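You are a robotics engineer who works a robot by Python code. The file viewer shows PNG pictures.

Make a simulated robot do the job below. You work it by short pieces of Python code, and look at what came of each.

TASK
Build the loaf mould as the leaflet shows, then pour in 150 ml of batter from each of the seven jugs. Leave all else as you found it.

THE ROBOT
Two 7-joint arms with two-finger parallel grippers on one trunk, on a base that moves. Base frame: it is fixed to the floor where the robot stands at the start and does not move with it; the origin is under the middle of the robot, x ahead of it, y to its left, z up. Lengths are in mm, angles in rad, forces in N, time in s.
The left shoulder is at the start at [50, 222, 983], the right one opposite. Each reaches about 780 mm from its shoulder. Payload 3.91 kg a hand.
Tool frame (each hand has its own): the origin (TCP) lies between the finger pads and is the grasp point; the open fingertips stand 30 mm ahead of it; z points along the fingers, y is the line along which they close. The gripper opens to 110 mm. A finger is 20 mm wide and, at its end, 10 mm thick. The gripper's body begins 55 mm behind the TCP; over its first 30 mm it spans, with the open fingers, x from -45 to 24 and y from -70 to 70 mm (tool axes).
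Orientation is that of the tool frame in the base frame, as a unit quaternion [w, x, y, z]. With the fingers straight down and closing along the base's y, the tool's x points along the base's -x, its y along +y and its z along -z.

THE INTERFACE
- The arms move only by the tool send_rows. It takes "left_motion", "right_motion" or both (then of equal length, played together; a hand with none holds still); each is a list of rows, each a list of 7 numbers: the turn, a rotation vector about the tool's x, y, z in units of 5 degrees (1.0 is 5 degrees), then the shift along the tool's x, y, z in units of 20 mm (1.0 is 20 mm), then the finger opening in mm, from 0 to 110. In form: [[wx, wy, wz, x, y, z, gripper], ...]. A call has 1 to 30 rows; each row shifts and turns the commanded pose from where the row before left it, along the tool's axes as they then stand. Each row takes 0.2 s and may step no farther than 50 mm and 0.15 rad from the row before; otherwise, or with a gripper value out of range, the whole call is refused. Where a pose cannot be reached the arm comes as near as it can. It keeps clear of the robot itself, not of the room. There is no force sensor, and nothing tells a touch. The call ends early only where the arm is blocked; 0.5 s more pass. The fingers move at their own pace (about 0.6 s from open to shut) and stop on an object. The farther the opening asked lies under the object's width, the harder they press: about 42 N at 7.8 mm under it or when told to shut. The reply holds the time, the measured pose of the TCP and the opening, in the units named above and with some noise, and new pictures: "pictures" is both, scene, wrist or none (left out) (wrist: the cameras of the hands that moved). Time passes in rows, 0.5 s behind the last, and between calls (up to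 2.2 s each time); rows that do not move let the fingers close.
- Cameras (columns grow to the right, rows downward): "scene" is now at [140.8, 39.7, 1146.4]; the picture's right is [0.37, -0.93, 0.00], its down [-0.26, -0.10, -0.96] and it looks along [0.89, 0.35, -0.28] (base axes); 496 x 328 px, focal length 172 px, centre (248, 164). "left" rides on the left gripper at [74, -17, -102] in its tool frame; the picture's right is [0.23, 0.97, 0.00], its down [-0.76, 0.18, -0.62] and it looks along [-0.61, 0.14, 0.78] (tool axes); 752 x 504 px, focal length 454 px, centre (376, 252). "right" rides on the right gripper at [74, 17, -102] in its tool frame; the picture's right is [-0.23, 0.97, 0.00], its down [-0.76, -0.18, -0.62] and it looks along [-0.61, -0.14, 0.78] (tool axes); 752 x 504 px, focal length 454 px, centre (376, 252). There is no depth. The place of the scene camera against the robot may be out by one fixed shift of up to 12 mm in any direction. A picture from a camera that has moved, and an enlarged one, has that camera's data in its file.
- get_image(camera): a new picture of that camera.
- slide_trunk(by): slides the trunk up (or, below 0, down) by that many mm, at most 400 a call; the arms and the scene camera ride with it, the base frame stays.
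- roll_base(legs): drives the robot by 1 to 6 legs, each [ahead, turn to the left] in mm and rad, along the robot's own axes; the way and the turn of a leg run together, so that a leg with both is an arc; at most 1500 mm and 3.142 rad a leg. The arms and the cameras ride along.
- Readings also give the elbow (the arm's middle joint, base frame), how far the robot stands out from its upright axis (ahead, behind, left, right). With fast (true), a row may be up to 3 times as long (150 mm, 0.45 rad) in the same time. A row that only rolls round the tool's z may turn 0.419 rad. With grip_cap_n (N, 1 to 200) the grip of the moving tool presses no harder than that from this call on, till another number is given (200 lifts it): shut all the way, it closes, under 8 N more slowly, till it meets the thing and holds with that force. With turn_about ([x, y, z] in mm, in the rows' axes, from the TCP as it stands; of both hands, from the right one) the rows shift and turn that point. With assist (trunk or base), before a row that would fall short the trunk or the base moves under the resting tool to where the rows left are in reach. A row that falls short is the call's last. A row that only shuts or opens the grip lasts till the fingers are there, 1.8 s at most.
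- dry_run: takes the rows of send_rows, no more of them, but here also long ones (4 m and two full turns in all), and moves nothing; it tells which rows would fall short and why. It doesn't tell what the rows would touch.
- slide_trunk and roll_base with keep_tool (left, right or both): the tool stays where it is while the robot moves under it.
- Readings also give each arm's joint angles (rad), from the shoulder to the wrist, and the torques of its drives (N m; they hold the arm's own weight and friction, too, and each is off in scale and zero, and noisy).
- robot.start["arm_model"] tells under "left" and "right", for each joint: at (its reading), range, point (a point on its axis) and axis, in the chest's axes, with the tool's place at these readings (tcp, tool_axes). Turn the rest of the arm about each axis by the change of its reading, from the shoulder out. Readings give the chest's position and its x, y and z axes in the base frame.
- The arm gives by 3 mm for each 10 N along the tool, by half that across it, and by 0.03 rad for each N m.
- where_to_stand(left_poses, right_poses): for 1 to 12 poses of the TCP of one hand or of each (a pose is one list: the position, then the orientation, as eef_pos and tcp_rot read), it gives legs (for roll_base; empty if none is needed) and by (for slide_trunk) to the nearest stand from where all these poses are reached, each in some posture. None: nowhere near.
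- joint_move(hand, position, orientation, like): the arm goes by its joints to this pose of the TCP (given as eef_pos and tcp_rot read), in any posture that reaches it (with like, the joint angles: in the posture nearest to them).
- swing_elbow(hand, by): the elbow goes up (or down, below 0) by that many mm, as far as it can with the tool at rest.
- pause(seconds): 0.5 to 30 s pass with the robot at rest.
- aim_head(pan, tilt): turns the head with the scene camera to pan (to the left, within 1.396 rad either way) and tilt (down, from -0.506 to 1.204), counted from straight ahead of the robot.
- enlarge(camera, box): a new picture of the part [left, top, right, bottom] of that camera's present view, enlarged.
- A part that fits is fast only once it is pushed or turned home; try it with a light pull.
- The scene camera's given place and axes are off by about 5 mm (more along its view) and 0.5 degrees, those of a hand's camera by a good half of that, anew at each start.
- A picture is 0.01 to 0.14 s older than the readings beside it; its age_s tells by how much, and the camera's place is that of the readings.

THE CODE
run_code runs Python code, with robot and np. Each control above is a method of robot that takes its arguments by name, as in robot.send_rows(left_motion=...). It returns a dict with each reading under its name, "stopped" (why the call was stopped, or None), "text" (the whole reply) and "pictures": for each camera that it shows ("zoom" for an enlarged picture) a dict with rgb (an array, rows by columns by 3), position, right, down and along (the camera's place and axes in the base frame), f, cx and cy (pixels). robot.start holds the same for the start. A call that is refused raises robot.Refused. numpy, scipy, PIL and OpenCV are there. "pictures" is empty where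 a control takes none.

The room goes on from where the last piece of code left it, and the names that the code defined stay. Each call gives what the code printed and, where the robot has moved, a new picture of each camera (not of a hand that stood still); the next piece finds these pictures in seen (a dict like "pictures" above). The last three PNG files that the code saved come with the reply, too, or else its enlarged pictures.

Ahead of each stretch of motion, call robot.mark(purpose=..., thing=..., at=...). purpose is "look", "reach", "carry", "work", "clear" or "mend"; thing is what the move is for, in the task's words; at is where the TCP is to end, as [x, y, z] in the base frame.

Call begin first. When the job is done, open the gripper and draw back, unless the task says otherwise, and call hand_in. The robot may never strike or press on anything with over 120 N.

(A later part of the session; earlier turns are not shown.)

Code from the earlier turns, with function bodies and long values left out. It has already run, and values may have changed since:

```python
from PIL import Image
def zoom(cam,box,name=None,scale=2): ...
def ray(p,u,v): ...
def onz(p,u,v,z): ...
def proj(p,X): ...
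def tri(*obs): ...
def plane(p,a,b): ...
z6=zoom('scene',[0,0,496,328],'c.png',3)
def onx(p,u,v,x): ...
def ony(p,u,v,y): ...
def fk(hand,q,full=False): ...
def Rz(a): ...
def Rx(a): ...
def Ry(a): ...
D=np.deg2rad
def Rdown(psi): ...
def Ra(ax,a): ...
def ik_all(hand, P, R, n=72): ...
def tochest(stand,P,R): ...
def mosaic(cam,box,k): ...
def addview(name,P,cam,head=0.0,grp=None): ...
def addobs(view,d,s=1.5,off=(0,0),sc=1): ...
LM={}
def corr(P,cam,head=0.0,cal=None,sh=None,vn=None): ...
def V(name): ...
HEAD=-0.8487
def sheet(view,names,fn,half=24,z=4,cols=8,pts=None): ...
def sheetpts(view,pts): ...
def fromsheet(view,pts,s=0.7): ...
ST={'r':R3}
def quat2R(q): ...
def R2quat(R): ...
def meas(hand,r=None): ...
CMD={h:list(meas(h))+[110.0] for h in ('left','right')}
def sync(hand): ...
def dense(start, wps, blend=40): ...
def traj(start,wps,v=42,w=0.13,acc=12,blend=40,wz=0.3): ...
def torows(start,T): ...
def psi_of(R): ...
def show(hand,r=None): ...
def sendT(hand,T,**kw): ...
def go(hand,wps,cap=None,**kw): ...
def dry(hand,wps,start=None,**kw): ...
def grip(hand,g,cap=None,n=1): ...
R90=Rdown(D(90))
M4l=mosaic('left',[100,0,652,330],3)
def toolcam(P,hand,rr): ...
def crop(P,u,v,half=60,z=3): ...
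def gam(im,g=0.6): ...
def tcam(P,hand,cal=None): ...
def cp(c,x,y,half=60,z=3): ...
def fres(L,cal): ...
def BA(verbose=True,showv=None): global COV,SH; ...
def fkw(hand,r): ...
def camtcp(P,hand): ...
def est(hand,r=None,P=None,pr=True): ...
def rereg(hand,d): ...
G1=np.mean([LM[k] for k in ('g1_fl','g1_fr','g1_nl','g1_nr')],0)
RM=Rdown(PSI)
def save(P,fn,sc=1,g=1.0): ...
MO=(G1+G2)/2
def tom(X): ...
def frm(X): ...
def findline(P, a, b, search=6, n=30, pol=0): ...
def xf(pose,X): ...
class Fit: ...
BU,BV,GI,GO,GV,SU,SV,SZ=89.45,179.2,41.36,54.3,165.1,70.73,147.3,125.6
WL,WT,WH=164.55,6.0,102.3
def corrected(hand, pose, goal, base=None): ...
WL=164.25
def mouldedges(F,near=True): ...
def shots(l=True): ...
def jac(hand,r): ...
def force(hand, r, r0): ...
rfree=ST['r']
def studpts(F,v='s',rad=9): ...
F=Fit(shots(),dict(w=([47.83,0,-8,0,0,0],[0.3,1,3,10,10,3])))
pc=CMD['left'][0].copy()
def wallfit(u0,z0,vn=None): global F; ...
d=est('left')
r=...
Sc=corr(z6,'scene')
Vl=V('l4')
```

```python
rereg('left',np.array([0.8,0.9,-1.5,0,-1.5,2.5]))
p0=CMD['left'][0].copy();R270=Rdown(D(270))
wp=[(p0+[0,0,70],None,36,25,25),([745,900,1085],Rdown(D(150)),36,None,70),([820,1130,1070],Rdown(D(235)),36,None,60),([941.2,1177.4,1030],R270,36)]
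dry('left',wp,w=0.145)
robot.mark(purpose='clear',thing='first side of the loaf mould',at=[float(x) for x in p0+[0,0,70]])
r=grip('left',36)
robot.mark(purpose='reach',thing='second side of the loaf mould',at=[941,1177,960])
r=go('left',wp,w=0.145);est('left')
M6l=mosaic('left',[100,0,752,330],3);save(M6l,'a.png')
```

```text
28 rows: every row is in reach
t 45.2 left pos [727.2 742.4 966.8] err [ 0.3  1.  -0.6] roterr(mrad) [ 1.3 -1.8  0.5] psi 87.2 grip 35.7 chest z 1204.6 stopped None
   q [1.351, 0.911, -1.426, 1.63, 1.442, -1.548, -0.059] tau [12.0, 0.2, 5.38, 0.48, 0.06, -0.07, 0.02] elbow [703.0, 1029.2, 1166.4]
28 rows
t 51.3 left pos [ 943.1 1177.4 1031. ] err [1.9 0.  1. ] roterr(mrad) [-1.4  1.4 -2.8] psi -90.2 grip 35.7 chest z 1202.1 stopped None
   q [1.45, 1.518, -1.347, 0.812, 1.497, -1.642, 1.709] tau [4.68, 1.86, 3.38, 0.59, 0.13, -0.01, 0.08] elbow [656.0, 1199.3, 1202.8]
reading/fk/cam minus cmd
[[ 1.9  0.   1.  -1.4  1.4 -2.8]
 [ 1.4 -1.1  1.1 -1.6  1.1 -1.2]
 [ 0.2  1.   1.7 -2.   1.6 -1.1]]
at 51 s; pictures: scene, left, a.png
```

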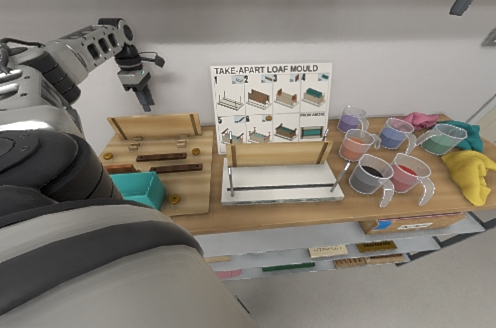

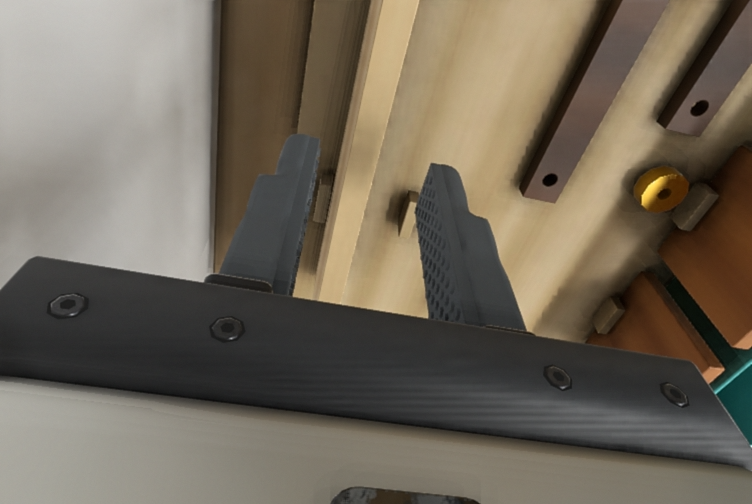

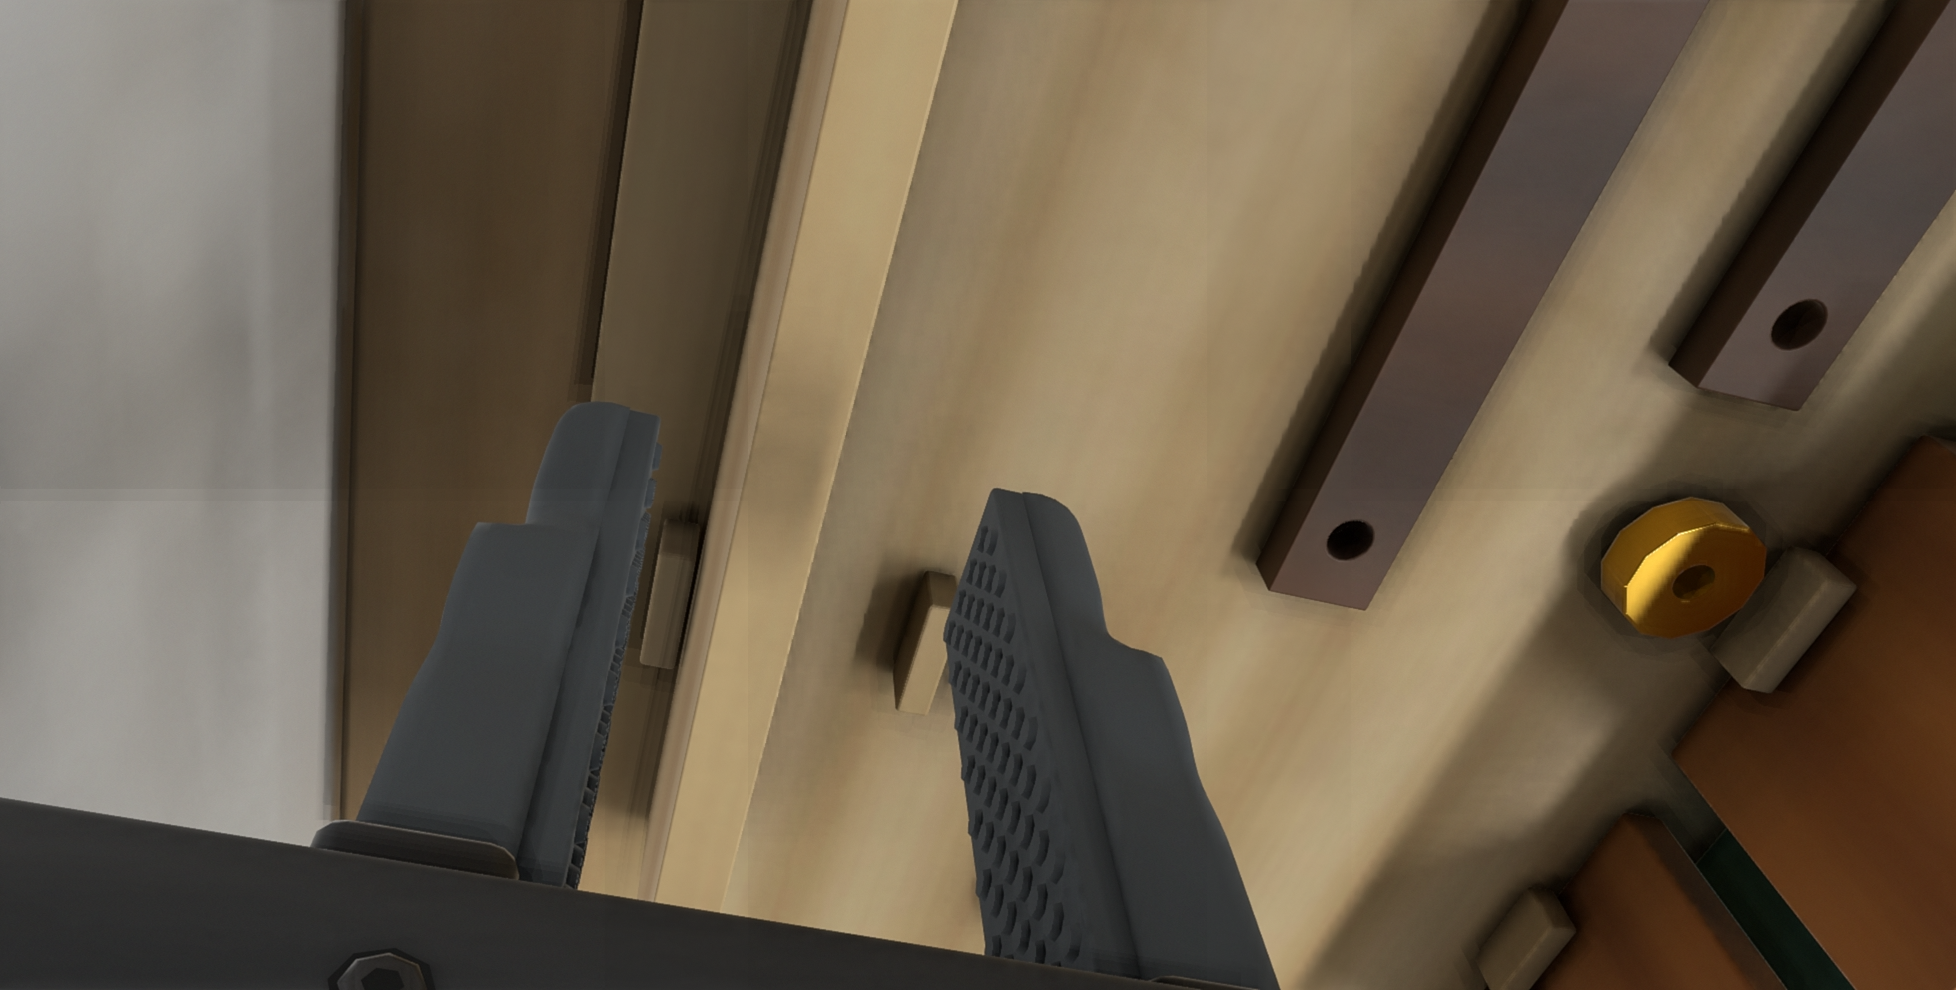

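```python
addview('l6',M6l,'left');addobs('l6',dict(bar2_l=(1350,540),bar1_l=(1799,324)),0.8);addobs('l6',dict(nutC=(1694,583)),1.5)
BA(showv=['l6','l4'])
Vl=V('l6');zt_=LM['s2_nl'][2]
print([onz(Vl,u,v,zt_) for u,v in [(849,0),(957,0),(657,895),(722,905)]],np.mean([LM[k] for k in ('s2_nl','s2_fl','s2_nr','s2_fr')],0))
Tl=tcam(M6l,'left');print('in tool',[onz(Tl,u,v,1032-zt_) for u,v in [(849,0),(957,0),(657,895),(722,905)]])
print(np.mean([LM[k] for k in ('g1_fl','g1_fr','g1_nl','g1_nr')],0),G1)
r=go('left',[([940.3,1177.4,958.5],R270,30)],v=30)
r=grip('left',0);est('left')
```

```text
cost 38.5 n 159
scene [ -0.7  -2.    2.9 -10.3   1.8   0.7] +- [1.8 2.6 3.2 1.4 1.3 1.2]
left [ 0.8  3.  -3.8  0.4  5.4  3.6] +- [0.2 0.3 0.4 1.5 1.2 0.6]
right [-0.5 -0.5  2.5  0.5  3.9  1. ] +- [0.9 1.  1.  1.7 1.4 1.4]
shift [-1.4  0.7  3.3]
l4 rms 0.54 [ 1.2 -0.5  0.   0.2  0.5  0.4] []
l6 rms 0.31 [ 0.7 -0.4 -0.7  0.3  0.7 -0.2] []
[array([ 947.2, 1129.6,  970.3]), array([ 935.7, 1126.9,  970.3]), array([ 947. , 1269.3,  970.3]), array([ 935.7, 1269.2,  970.3])] [ 941.9 1178.1  970.3]
in tool [array([47.7, -6.6, 61.7]), array([50.4,  5. , 61.7]), array([-92.3,  -6.3,  61.7]), array([-92.2,   5. ,  61.7])]
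[630.8 749.3 884.6] [630.4 749.3 885.4]
5 rows
t 52.9 left pos [ 939.9 1176.6  958.4] err [-0.4 -0.8 -0.1] roterr(mrad) [ 2.8  2.8 -2.8] psi -90.2 grip 30.5 chest z 1202.1 stopped None
   q [1.25, 1.51, -1.454, 0.806, 1.696, -1.414, 1.703] tau [5.66, 4.71, 3.91, -0.48, 0.0, -0.1, 0.04] elbow [657.0, 1194.8, 1192.2]
t 53.5 left pos [ 940.4 1176.4  958.8] err [ 0.1 -1.   0.3] roterr(mrad) [ 2.8 -5.7 -2.8] psi -90.2 grip 11.6 chest z 1202.2 stopped None
   q [1.25, 1.517, -1.454, 0.817, 1.696, -1.405, 1.709] tau [3.86, 4.43, 2.88, -0.18, 0.17, -0.45, 0.07] elbow [654.2, 1200.5, 1191.6]
reading/fk/cam minus cmd
[[ 0.1 -1.   0.3  2.8 -5.7 -2.8]
 [ 0.5  0.7  1.6  2.1 -6.6  0.3]
 [ 0.3  1.   4.1  2.4 -5.8 -2. ]]
at 54 s; pictures: scene, left
```

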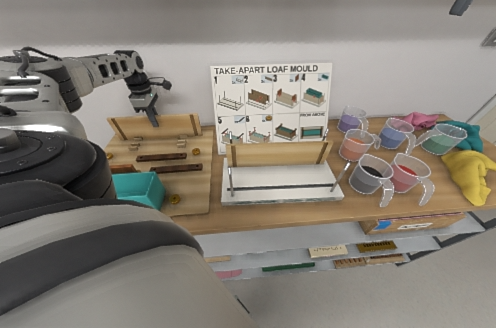

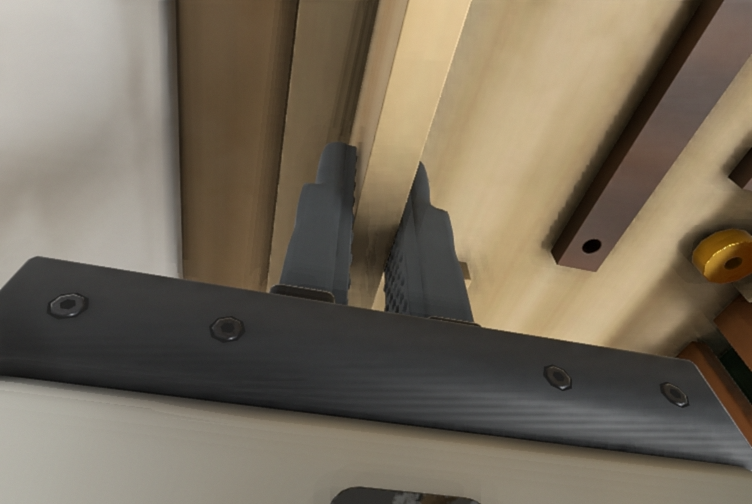

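```python
p0=CMD['left'][0].copy();tg=G1.copy();tg[2]=983
wp=[(p0+[0,0,40],None,0,20,15),([895,1177,1062],Rdown(D(268)),0,None,30),([795,1150,1082],Rdown(D(180)),0,None,60),([705,1090,1118],Rdown(D(92)),0,None,50),([680,880,1128],RM,0,None,60),([tg[0],tg[1],1122],RM,0,None,25),(tg,RM,0,26)]
rr=dry('left',wp,w=0.145)
if 'every row' in rr['text']:
    robot.mark(purpose='carry',thing='second side of the loaf mould',at=[float(tg[0]),float(tg[1]),968])
    r=go('left',wp,w=0.145);est('left')
    SH7=dict(s=corr(mosaic('scene',[212,120,352,210],6),'scene',HEAD),r=corr(mosaic('right',[420,0,700,150],5),'right'),l=corr(mosaic('left',[200,0,752,290],3),'left'))
    save(SH7['s'],'a.png',2);save(SH7['r'],'b.png');save(SH7['l'],'c.png')
```

```text
41 rows: every row is in reach
41 rows
t 62.5 left pos [630.1 750.5 983.1] err [-0.3  1.2  0.1] roterr(mrad) [0.1 2.8 5.6] psi 87.6 grip 11.6 chest z 1201.3 stopped None
   q [1.426, 0.918, -1.491, 1.977, 1.478, -1.571, 0.291] tau [11.42, 0.54, 6.12, 0.49, 0.05, -0.07, 0.01] elbow [707.0, 1030.3, 1173.0]
reading/fk/cam minus cmd
[[-0.3  1.2  0.1  0.1  2.8  5.6]
 [ 0.4  1.3  0.2 -1.1  2.6  5.8]
 [ 0.1  1.1  1.1 -0.7  2.6  4.1]]
at 62 s; pictures: scene, left, a.png, b.png, c.png
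```

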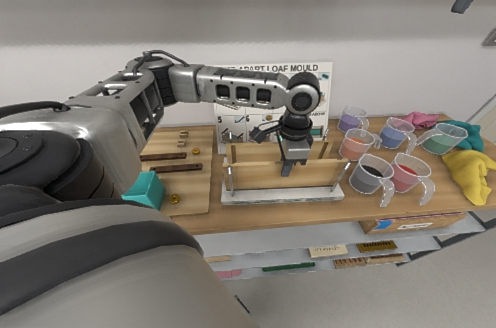

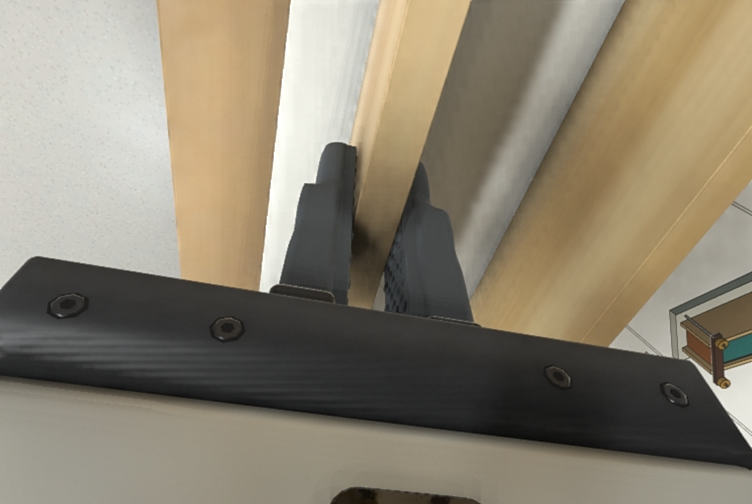

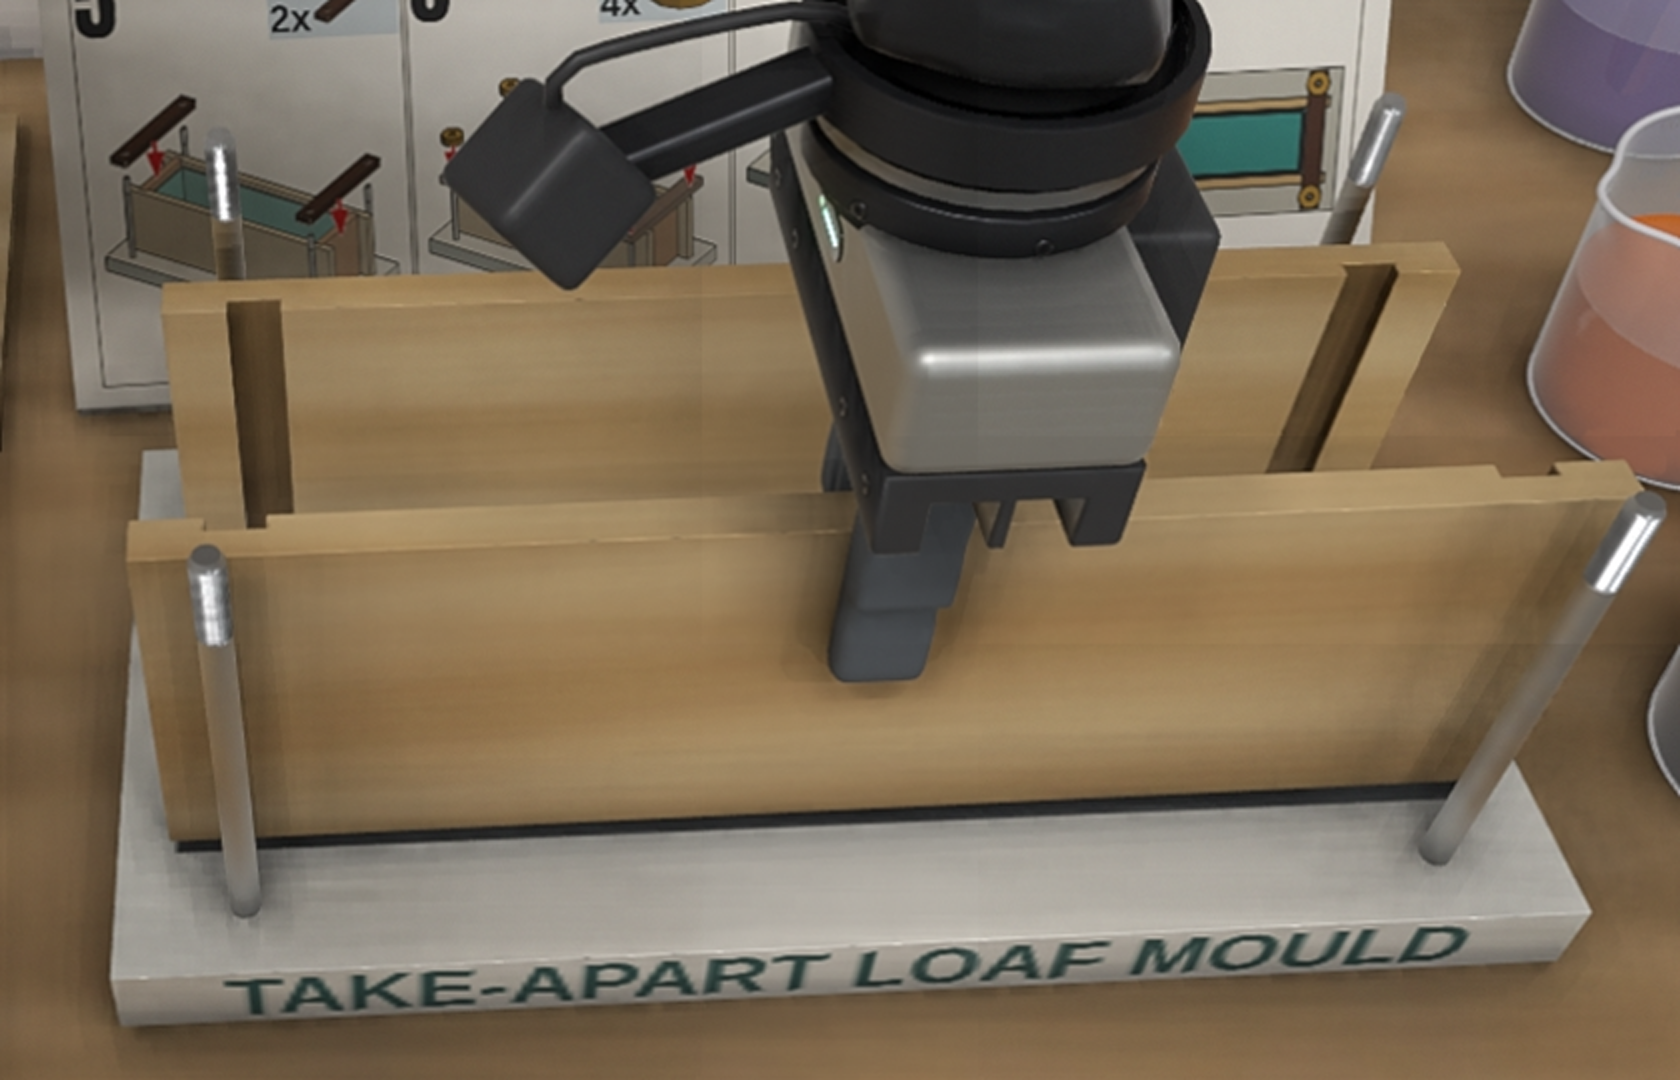

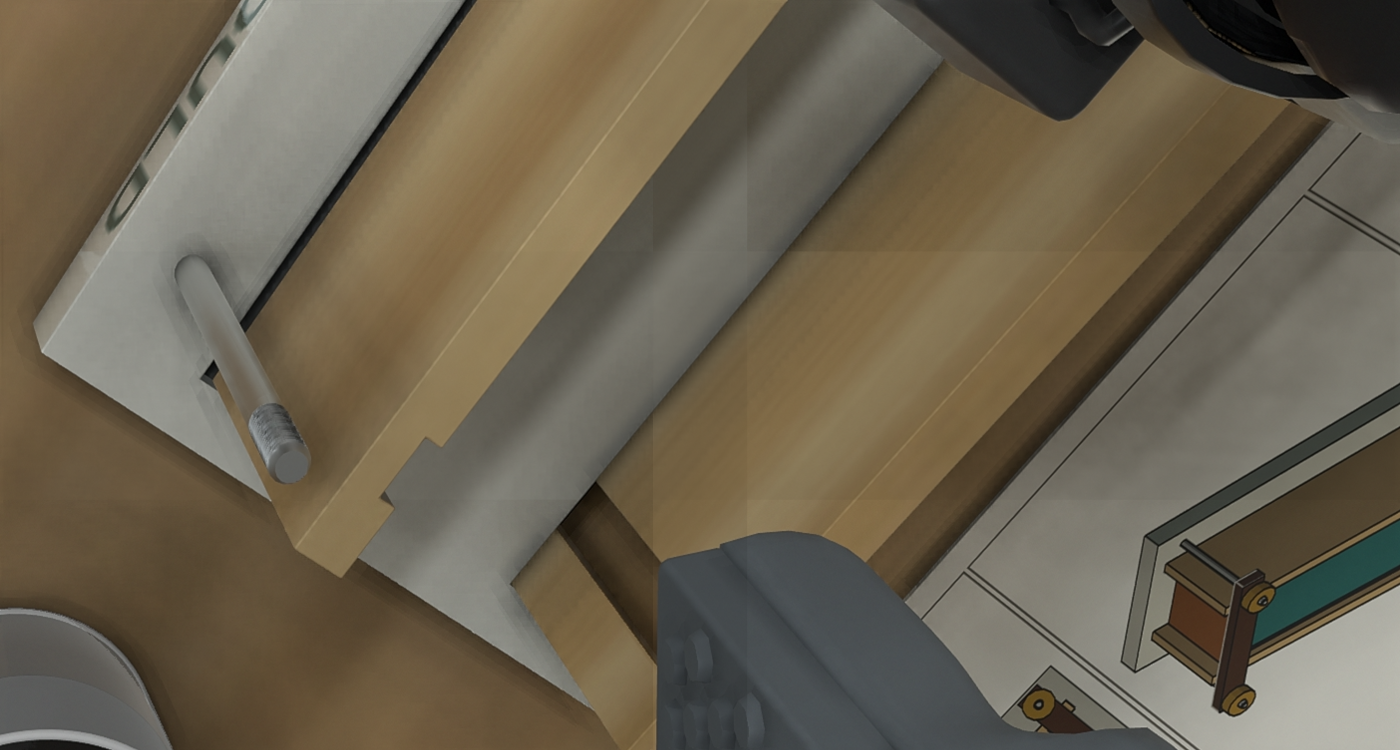

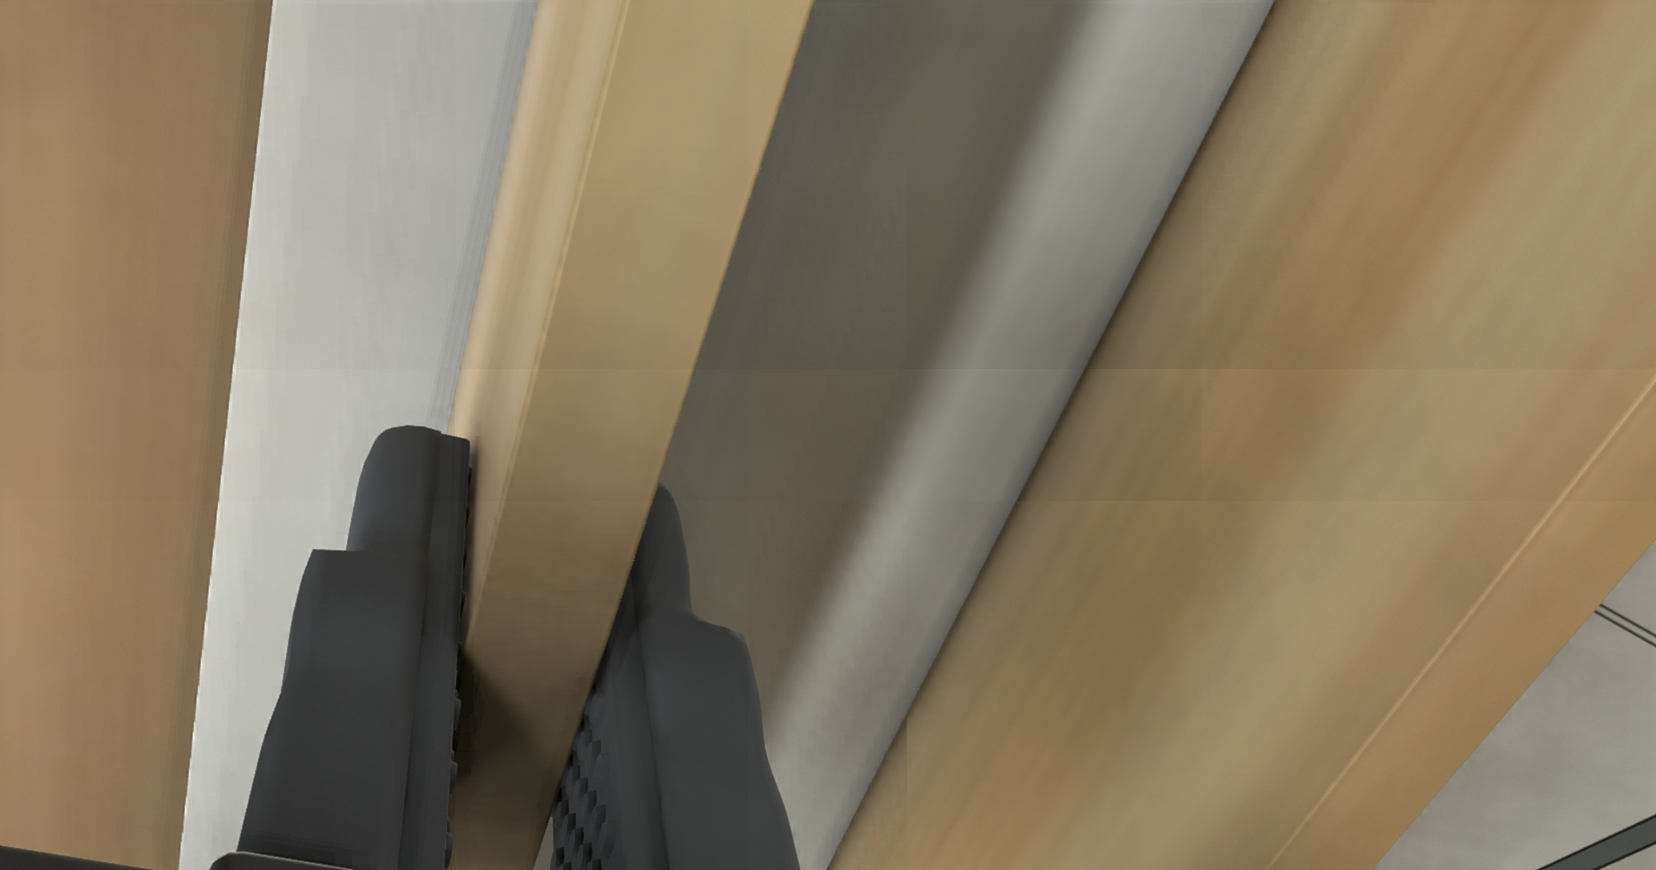

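```python
F=Fit(SH7,dict(w=([-47.83,0,6,0,0,0],[3,3,3,10,10,10]),w1=([47.83,-0.5,-8.5,0,0,0],[0.3,0.7,0.3,0.5,15,2])))
F.point('s',None,[-SU,SV,SZ],205/2,556/2);F.point('s',None,[-SU,-SV,SZ],1646/2,503/2);F.point('s',None,[SU,SV,SZ],219/2,138/2);F.point('s',None,[SU,-SV,SZ],1391/2,101/2)
F.point('r',None,[-SU,-SV,SZ],290,465,1);F.point('r',None,[-GO,-GV,0],200,378);F.point('s',None,[-GO,GV,0],175/2,853/2);F.point('r',None,[GI,-GV,0],510,585)
F.solve(False)
F.edge('s',None,[-GO,-120,0],[-GO,130,0],2,pol=0);F.edge('r',None,[-GO,-140,0],[-GO,0,0],3);F.edge('r',None,[-85,-BV,0],[-50,-BV,0],4);F.edge('r',None,[0,-BV,0],[55,-BV,0],4);F.edge('s',None,[-85,-BV,0],[-55,-BV,0],4);F.edge('s',None,[-85,BV,0],[0,BV,0],3)
F.edge('r',None,[GI,-160,0],[GI,30,0],3,px=[(606,478),(935,70)])
F.edge('l',None,[-BU,-70,0],[-BU,35,0],4,px=[(272,10),(181,850)]);F.edge('l',None,[GI,-70,0],[GI,35,0],3,px=[(1268,10),(838,850)])
F.edge('l','w',[WT,-5,WH],[WT,50,WH],4,px=[(810,10),(665,470)]);F.edge('l','w',[-WT,-WL,0],[-WT,WL,0],3,px=[(536,10),(450,425)])
F.edge('s','w',[-WT,-130,0],[-WT,130,0],2,px=[(270/2,837/2),(1440/2,783/2)]);F.edge('r','w',[-WT,-130,0],[-WT,130,0],3,px=[(252,322),(470,10)])
F.edge('r','w',[WT,-130,WH],[WT,-70,WH],3,px=[(450,436),(780,10)]);F.edge('s','w',[WT,-130,WH],[WT,-70,WH],3,px=[(280/2,514/2),(810/2,492/2)]);F.edge('s','w',[WT,-130,WH],[WT,-70,WH],3,px=[(1150/2,479/2),(1490/2,466/2)])
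F.edge('s','w',[-WT,WL,0],[-WT,WL,WH],3,px=[(130/2,570/2),(168/2,830/2)]);F.edge('r','w',[-WT,-WL,WH],[WT,-WL,WH],3,px=[(298,551),(338,576)]);F.edge('r','w',[-WT,-WL,0],[-WT,-WL,WH],3,px=[(218,385),(290,540)])
F.edge('l','w1',[WT,-5,WH],[WT,50,WH],4,px=[(1650,548),(1385,860)]);F.edge('s','w1',[WT,-130,WH],[WT,-70,WH],3,px=[(250/2,280/2),(500/2,273/2)]);F.edge('s','w1',[WT,-130,WH],[WT,-70,WH],3,px=[(1230/2,249/2),(1430/2,242/2)]);F.edge('r','w1',[WT,-130,WH],[WT,-70,WH],3,px=[(880,552),(1280,107)])
F.edge('s','w1',[-WT,WL,0],[-WT,WL,WH],3,px=[(165/2,325/2),(183/2,510/2)]);F.edge('s','w1',[-WT,-WL,0],[-WT,-WL,WH],3,px=[(1455/2,285/2),(1375/2,460/2)])
F.solve()
```

```text
s [ 0.4 -0.4 -0.4 -0.4 -0.5  0.4]
r [ 0.7 -0.1 -0.6  1.5  0.1  0.6]
l [-0.9  0.  -0.4 -2.2  0.2 -1.1]
w [-48.75, 1.56, 6.56, 0.0, -1.43, 5.77] +- [0.09, 0.11, 0.3, 1.4, 1.49, 0.85]
w1 [47.78, -0.69, -8.45, 0.04, -6.31, -0.38] +- [0.28, 0.2, 0.24, 0.48, 3.81, 1.06]
  big r None [  41.4 -160.     0. ] [41.4 30.   0. ] [ 4.3 -1.9]
at 62 s; pictures: none, as the robot has not moved
```

```python
robot.mark(purpose='work',thing='second side into its groove',at=[631,748,968])
rfree=ST['r'];d0=est('left',pr=False)
p,R=corrected('left',F.pose['w'],[-47.95,-0.1,2.0,0,0,-1.0])
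r=go('left',[(p,R,0,3,0),(p+[0,0,-4.5],R,0,2)],v=3,acc=3);print(est('left')-d0);force('left',r,rfree)
save(mosaic('left',[200,0,450,168],3),'a.png');save(mosaic('scene',[212,155,352,210],6),'b.png',2);save(mosaic('right',[420,30,570,130],5),'c.png')
```

```text
5 rows
t 63.7 left pos [631.9 747.9 975.2] err [0.6 0.3 1.3] roterr(mrad) [-4.1  5.8  3.9] psi 87.1 grip 11.6 chest z 1201.3 stopped None
   q [1.408, 0.911, -1.499, 1.965, 1.459, -1.553, 0.278] tau [11.65, -0.12, 5.49, 0.39, 0.07, -0.19, -0.01] elbow [705.2, 1024.7, 1169.8]
reading/fk/cam minus cmd
[[ 0.6  0.3  1.3 -4.1  5.8  3.9]
 [ 0.2  0.9  0.3 -2.6  1.8  3.7]
 [ 0.  -0.2  1.5 -3.4  1.4  3.8]]
[ 0.2 -0.8  0.5 -2.8  0.3 -1.4]
F [-0.4 -2.5 -0.5] M [0.61, -0.1, -0.02]
at 64 s; pictures: scene, left, a.png, b.png, c.png
```

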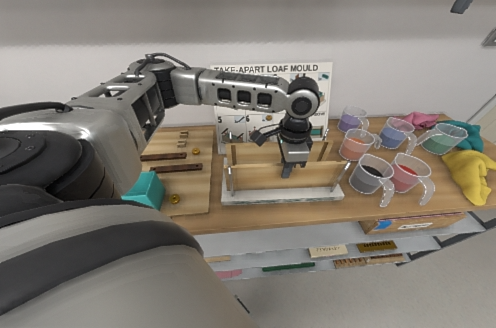

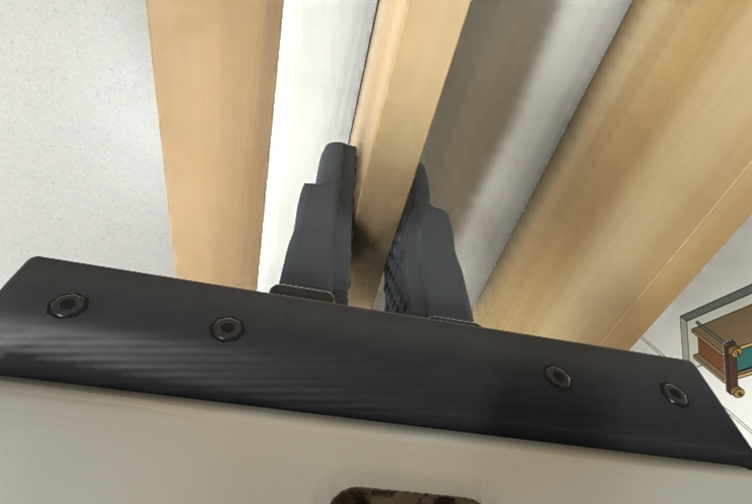

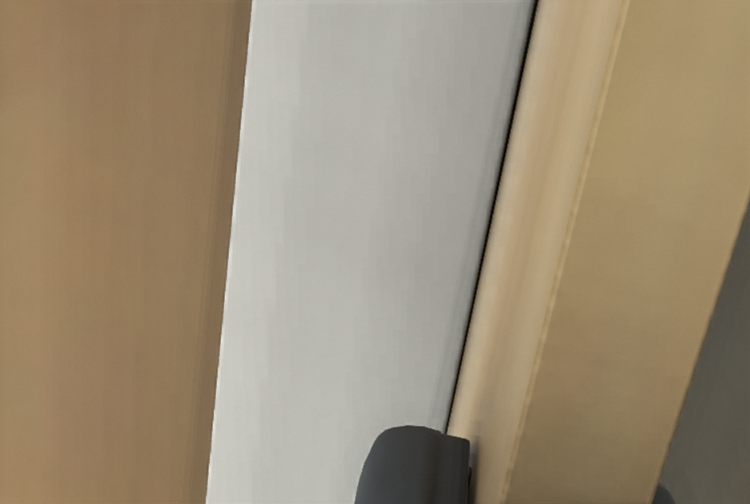

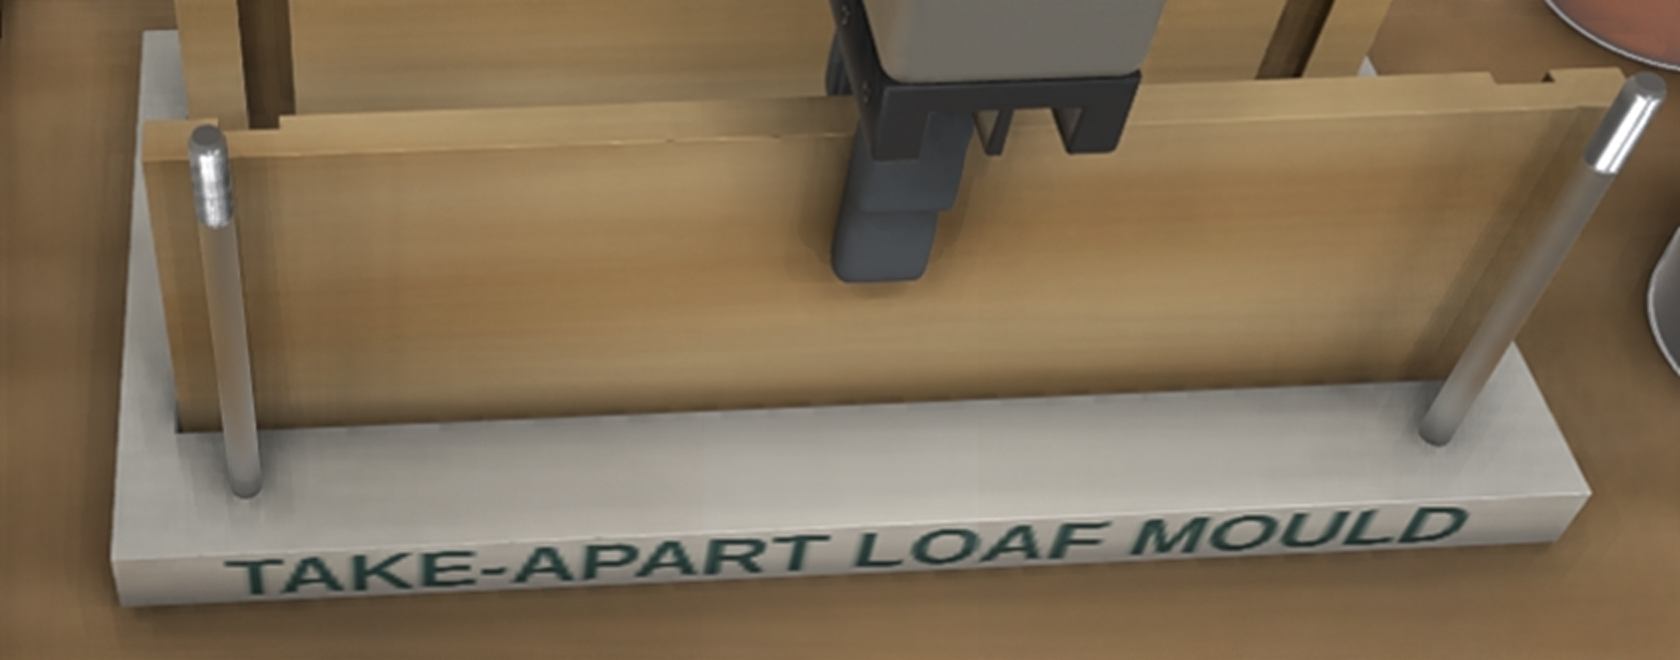

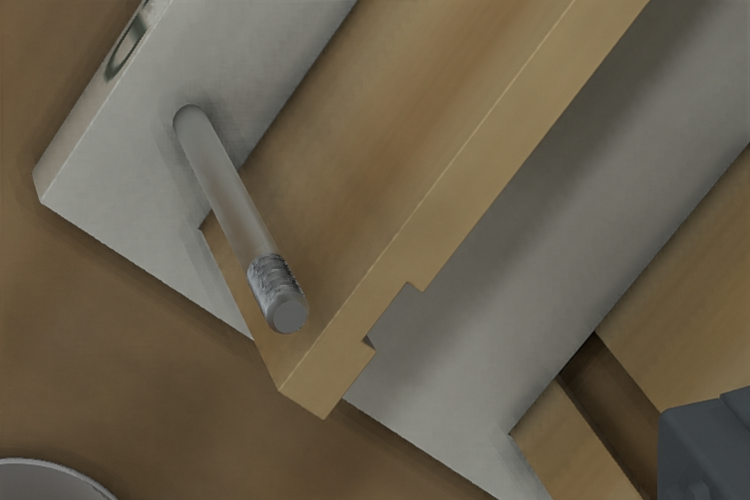

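```python
pc=CMD['left'][0].copy()
r=go('left',[(pc+[0,0,-15],None,0,4,0),(pc+[0,0,-7.5],None,0,6)],v=6,acc=5);print(est('left')-d0);force('left',r,rfree)
SH8=shots(False)
F=Fit(SH8,dict(w=([-47.83,-0.5,-8.5,0,0,0],[0.3,0.7,3,10,15,2]),w1=([47.83,-0.5,-8.5,0,0,0],[0.3,0.7,0.3,0.5,15,2])))
F.edge('s',None,[-GO,-120,0],[-GO,130,0],3);F.edge('r',None,[-GO,-140,0],[-GO,0,0],4);F.edge('r',None,[-85,-BV,0],[-55,-BV,0],6);F.edge('r',None,[0,-BV,0],[55,-BV,0],6);F.edge('s',None,[-85,-BV,0],[-55,-BV,0],4);F.edge('s',None,[-85,BV,0],[-20,BV,0],3);F.edge('s',None,[50,BV,0],[85,BV,0],3)
F.solve(False)
for o in ('w','w1'):
    F.edge('s',o,[-WT,WL,30],[-WT,WL,WH-5],3);F.edge('s',o,[WT,80,WH],[WT,130,WH],4);F.edge('s',o,[WT,-130,WH],[WT,-90,WH],4);F.edge('r',o,[WT,-120,WH],[WT,-70,WH],6)
F.edge('r','w',[-WT,-WL,WH],[WT,-WL,WH],6);F.edge('s','w1',[-WT,-WL,40],[-WT,-WL,WH-5],3)
F.solve();F.draw('s','a.png',2);F.draw('r','b.png')
```

```text
6 rows
t 65.1 left pos [631.9 748.3 969.2] err [0.6 0.7 2.8] roterr(mrad) [-1.5 -2.8  2.4] psi 87.0 grip 11.6 chest z 1201.2 stopped None
   q [1.395, 0.908, -1.503, 1.962, 1.443, -1.545, 0.278] tau [11.04, 0.45, 5.16, 1.0, 0.01, 0.06, -0.12] elbow [706.3, 1025.6, 1164.5]
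reading/fk/cam minus cmd
[[ 0.6  0.7  2.8 -1.5 -2.8  2.4]
 [ 0.1  0.7  1.9 -1.8 -2.   3. ]
 [-0.  -0.1  4.6 -2.6 -1.9  2.6]]
[ 0.2 -0.8  2.6 -1.4 -4.9 -2.5]
F [-1.2  1.6 -2.2] M [-0.42, -0.23, -0.13]
s [-0.2 -0.   0.1  0.5  0.4  0.3]
r [ 0.4 -0.3 -0.3  0.7  1.2 -0. ]
w [-47.82, -0.71, -8.72, 2.86, 0.08, -0.62] +- [0.29, 0.2, 0.48, 2.44, 4.33, 1.68]
w1 [47.84, -0.74, -8.65, 0.09, -4.95, -0.33] +- [0.28, 0.23, 0.27, 0.49, 4.22, 1.42]
at 65 s; pictures: scene, left, a.png, b.png
```

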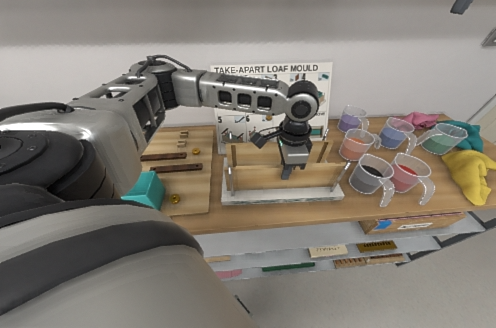

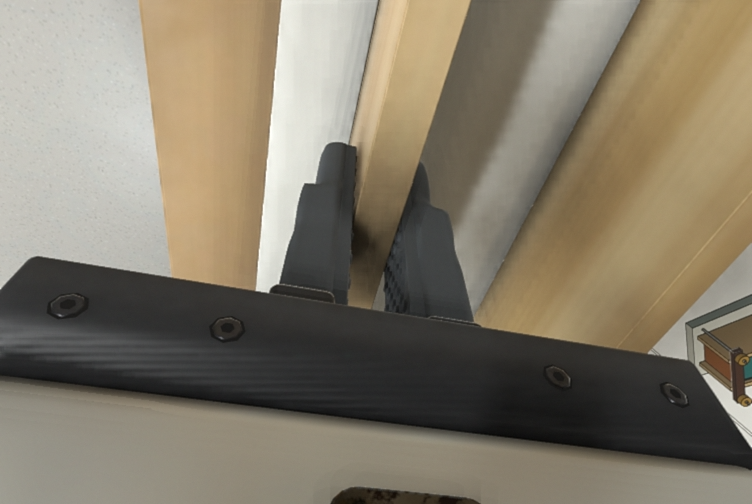

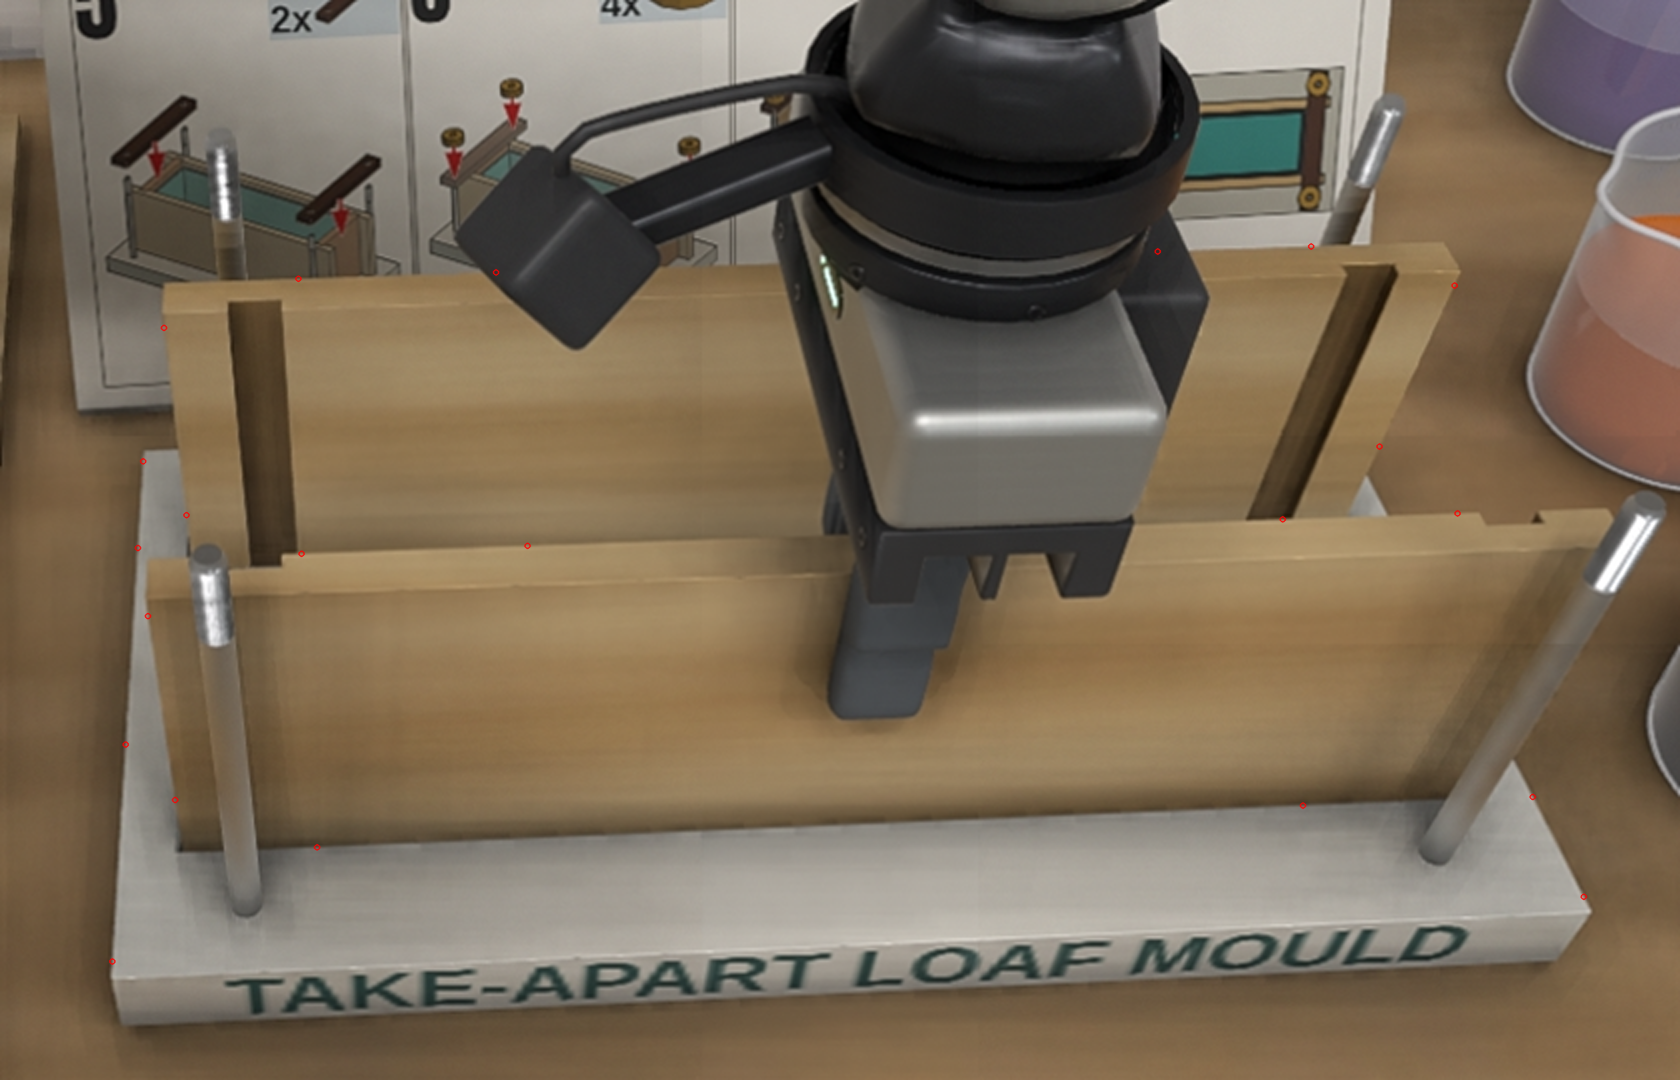

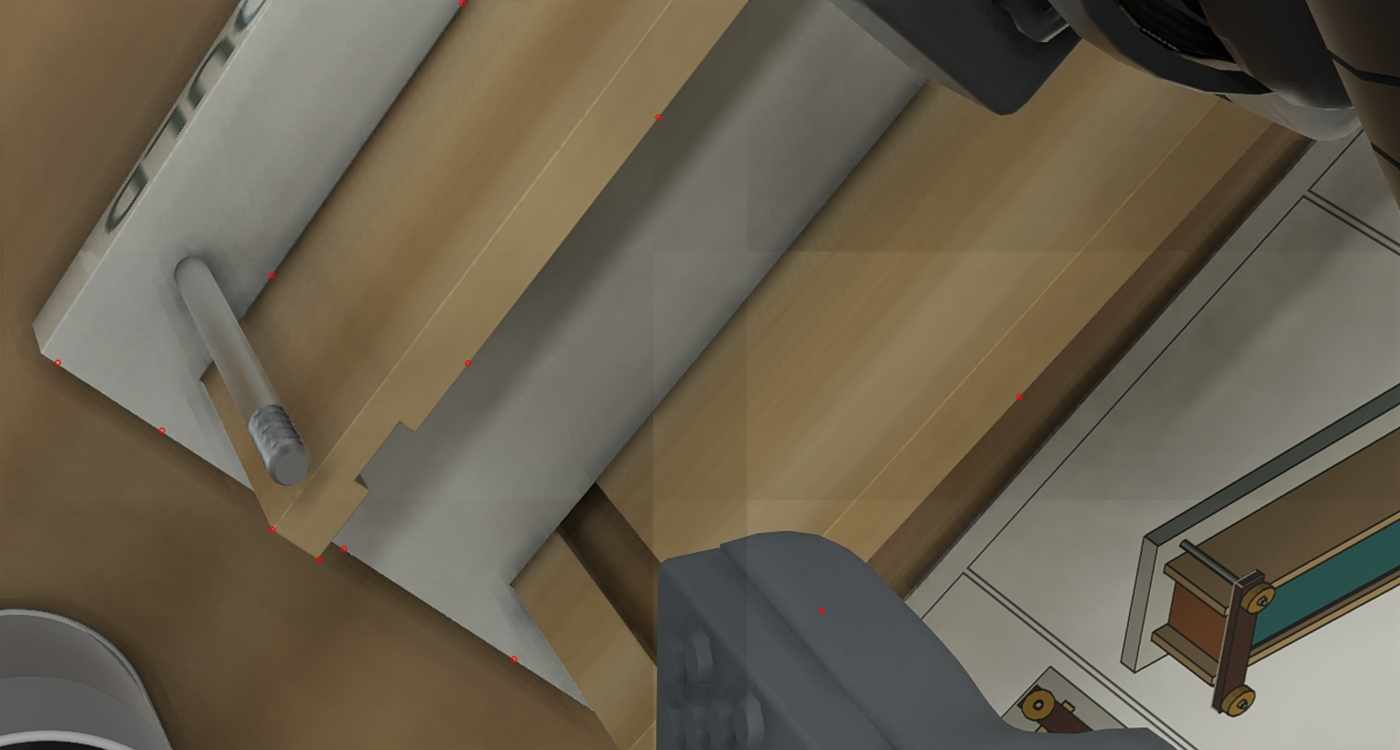

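```python
ZW=93.6
def onm(Q,u,v,z): return tom(onz(Q,u,v,MO[2]+z))
print([onm(F.cam('r'),u,v,ZW) for u,v in [(415,431),(400,421),(355,480),(369,490)]])
print([onm(F.cam('s'),u/2,v/2,ZW) for u,v in [(229,302),(281,300),(1345,267),(1396,265),(283,556),(282,566),(1479,514),(1538,512)]])
Tl=tcam(M4l,'left')
print('finger',[onx(Tl,u,v,10) for u,v in [(609,402),(545,410),(505,515),(452,520),(405,655),(325,815),(640,412)]])
for k in sorted(LM):
    if k[0]=='e' or k[:2]=='li': print(k,LM[k])
```

```text
[array([ -42.3, -135.5,   93.6]), array([ -46. , -135.5,   93.6]), array([ -46. , -148.9,   93.6]), array([ -42.4, -149. ,   93.6])]
[array([ 45.4, 146.9,  93.6]), array([ 45.5, 134. ,  93.6]), array([  44.7, -136.2,   93.6]), array([  44.8, -149.4,   93.6]), array([-41.9, 133.7,  93.6]), array([-44.8, 133.9,  93.6]), array([ -42.7, -135.2,   93.6]), array([ -42.8, -148.8,   93.6])]
finger [array([ 10. , -24.3,  30.2]), array([ 10. , -30.3,  25.2]), array([ 10. , -30.4,   2.8]), array([ 10. , -34.5,   0.1]), array([ 10. , -33.7, -20.7]), array([ 10. , -34.5, -39.5]), array([ 10. , -20.8,  29.4])]
e1_fl [ 697.6 1263.4  961.8]
e1_fr [ 697.8 1173.   961.8]
e1_nl [ 686.7 1263.   961.7]
e1_nr [ 687.2 1172.9  961.7]
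e2_fl [ 697.8 1373.2  961.8]
e2_fr [ 697.8 1283.4  961.8]
e2_nl [ 686.9 1373.   961.7]
e2_nr [ 687.  1283.1  961.7]
li_fl [ 667.6 1371.8  956. ]
li_fr [ 667.6 1103.9  956. ]
li_nl [ 587.9 1370.6  956. ]
li_nr [ 588.3 1103.8  956. ]
at 65 s; pictures: none, as the robot has not moved
```

```python
rereg('left',np.array([0.1,0.8,0.3,-1,0.5,3.5]))
p0=CMD['left'][0].copy()
robot.mark(purpose='clear',thing='second side of the loaf mould',at=[float(x) for x in p0+[0,0,70]])
r=grip('left',30)
robot.mark(purpose='reach',thing='first end plate of the loaf mould',at=[692,1218,964])
wp=[(p0+[0,0,85],None,30,25,30),([690,950,1075],R90,26,None,70),([692.3,1218,1050],R90,21,None,30),([692.3,1218,1005],R90,21,20)]
rr=dry('left',wp,w=0.145)
if 'every row' in rr['text']:
    r=go('left',wp,w=0.145);est('left')
    M9l=mosaic('left',[150,0,650,330],3);save(M9l,'a.png')
```

```text
t 65.7 left pos [632.  747.8 966.2] err [ 0.6 -0.6 -0.5] roterr(mrad) [-0.5 -3.3  0.4] psi 87.1 grip 29.7 chest z 1201.3 stopped None
   q [1.391, 0.908, -1.504, 1.96, 1.44, -1.541, 0.278] tau [10.61, 0.62, 5.1, 0.73, 0.04, -0.04, -0.02] elbow [704.2, 1026.5, 1165.0]
19 rows: every row is in reach
19 rows
t 69.9 left pos [ 694.5 1215.5 1005.2] err [ 2.2 -2.5  0.2] roterr(mrad) [ 7.1  1.4 -7.1] psi 89.6 grip 21.8 chest z 1202.2 stopped None
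   q [1.616, 2.428, -1.602, 2.039, 1.534, -1.587, -1.119] tau [-3.68, -0.46, 5.31, 0.44, -0.02, -0.12, 0.01] elbow [426.9, 1323.6, 1189.6]
reading/fk/cam minus cmd
[[ 2.2 -2.5  0.2  7.1  1.4 -7.1]
 [ 1.3 -1.5  0.5  6.1 -0.5 -8.1]
 [ 1.1 -2.8  1.8  3.6 -1.2 -7.5]]
at 70 s; pictures: scene, left, a.png
```

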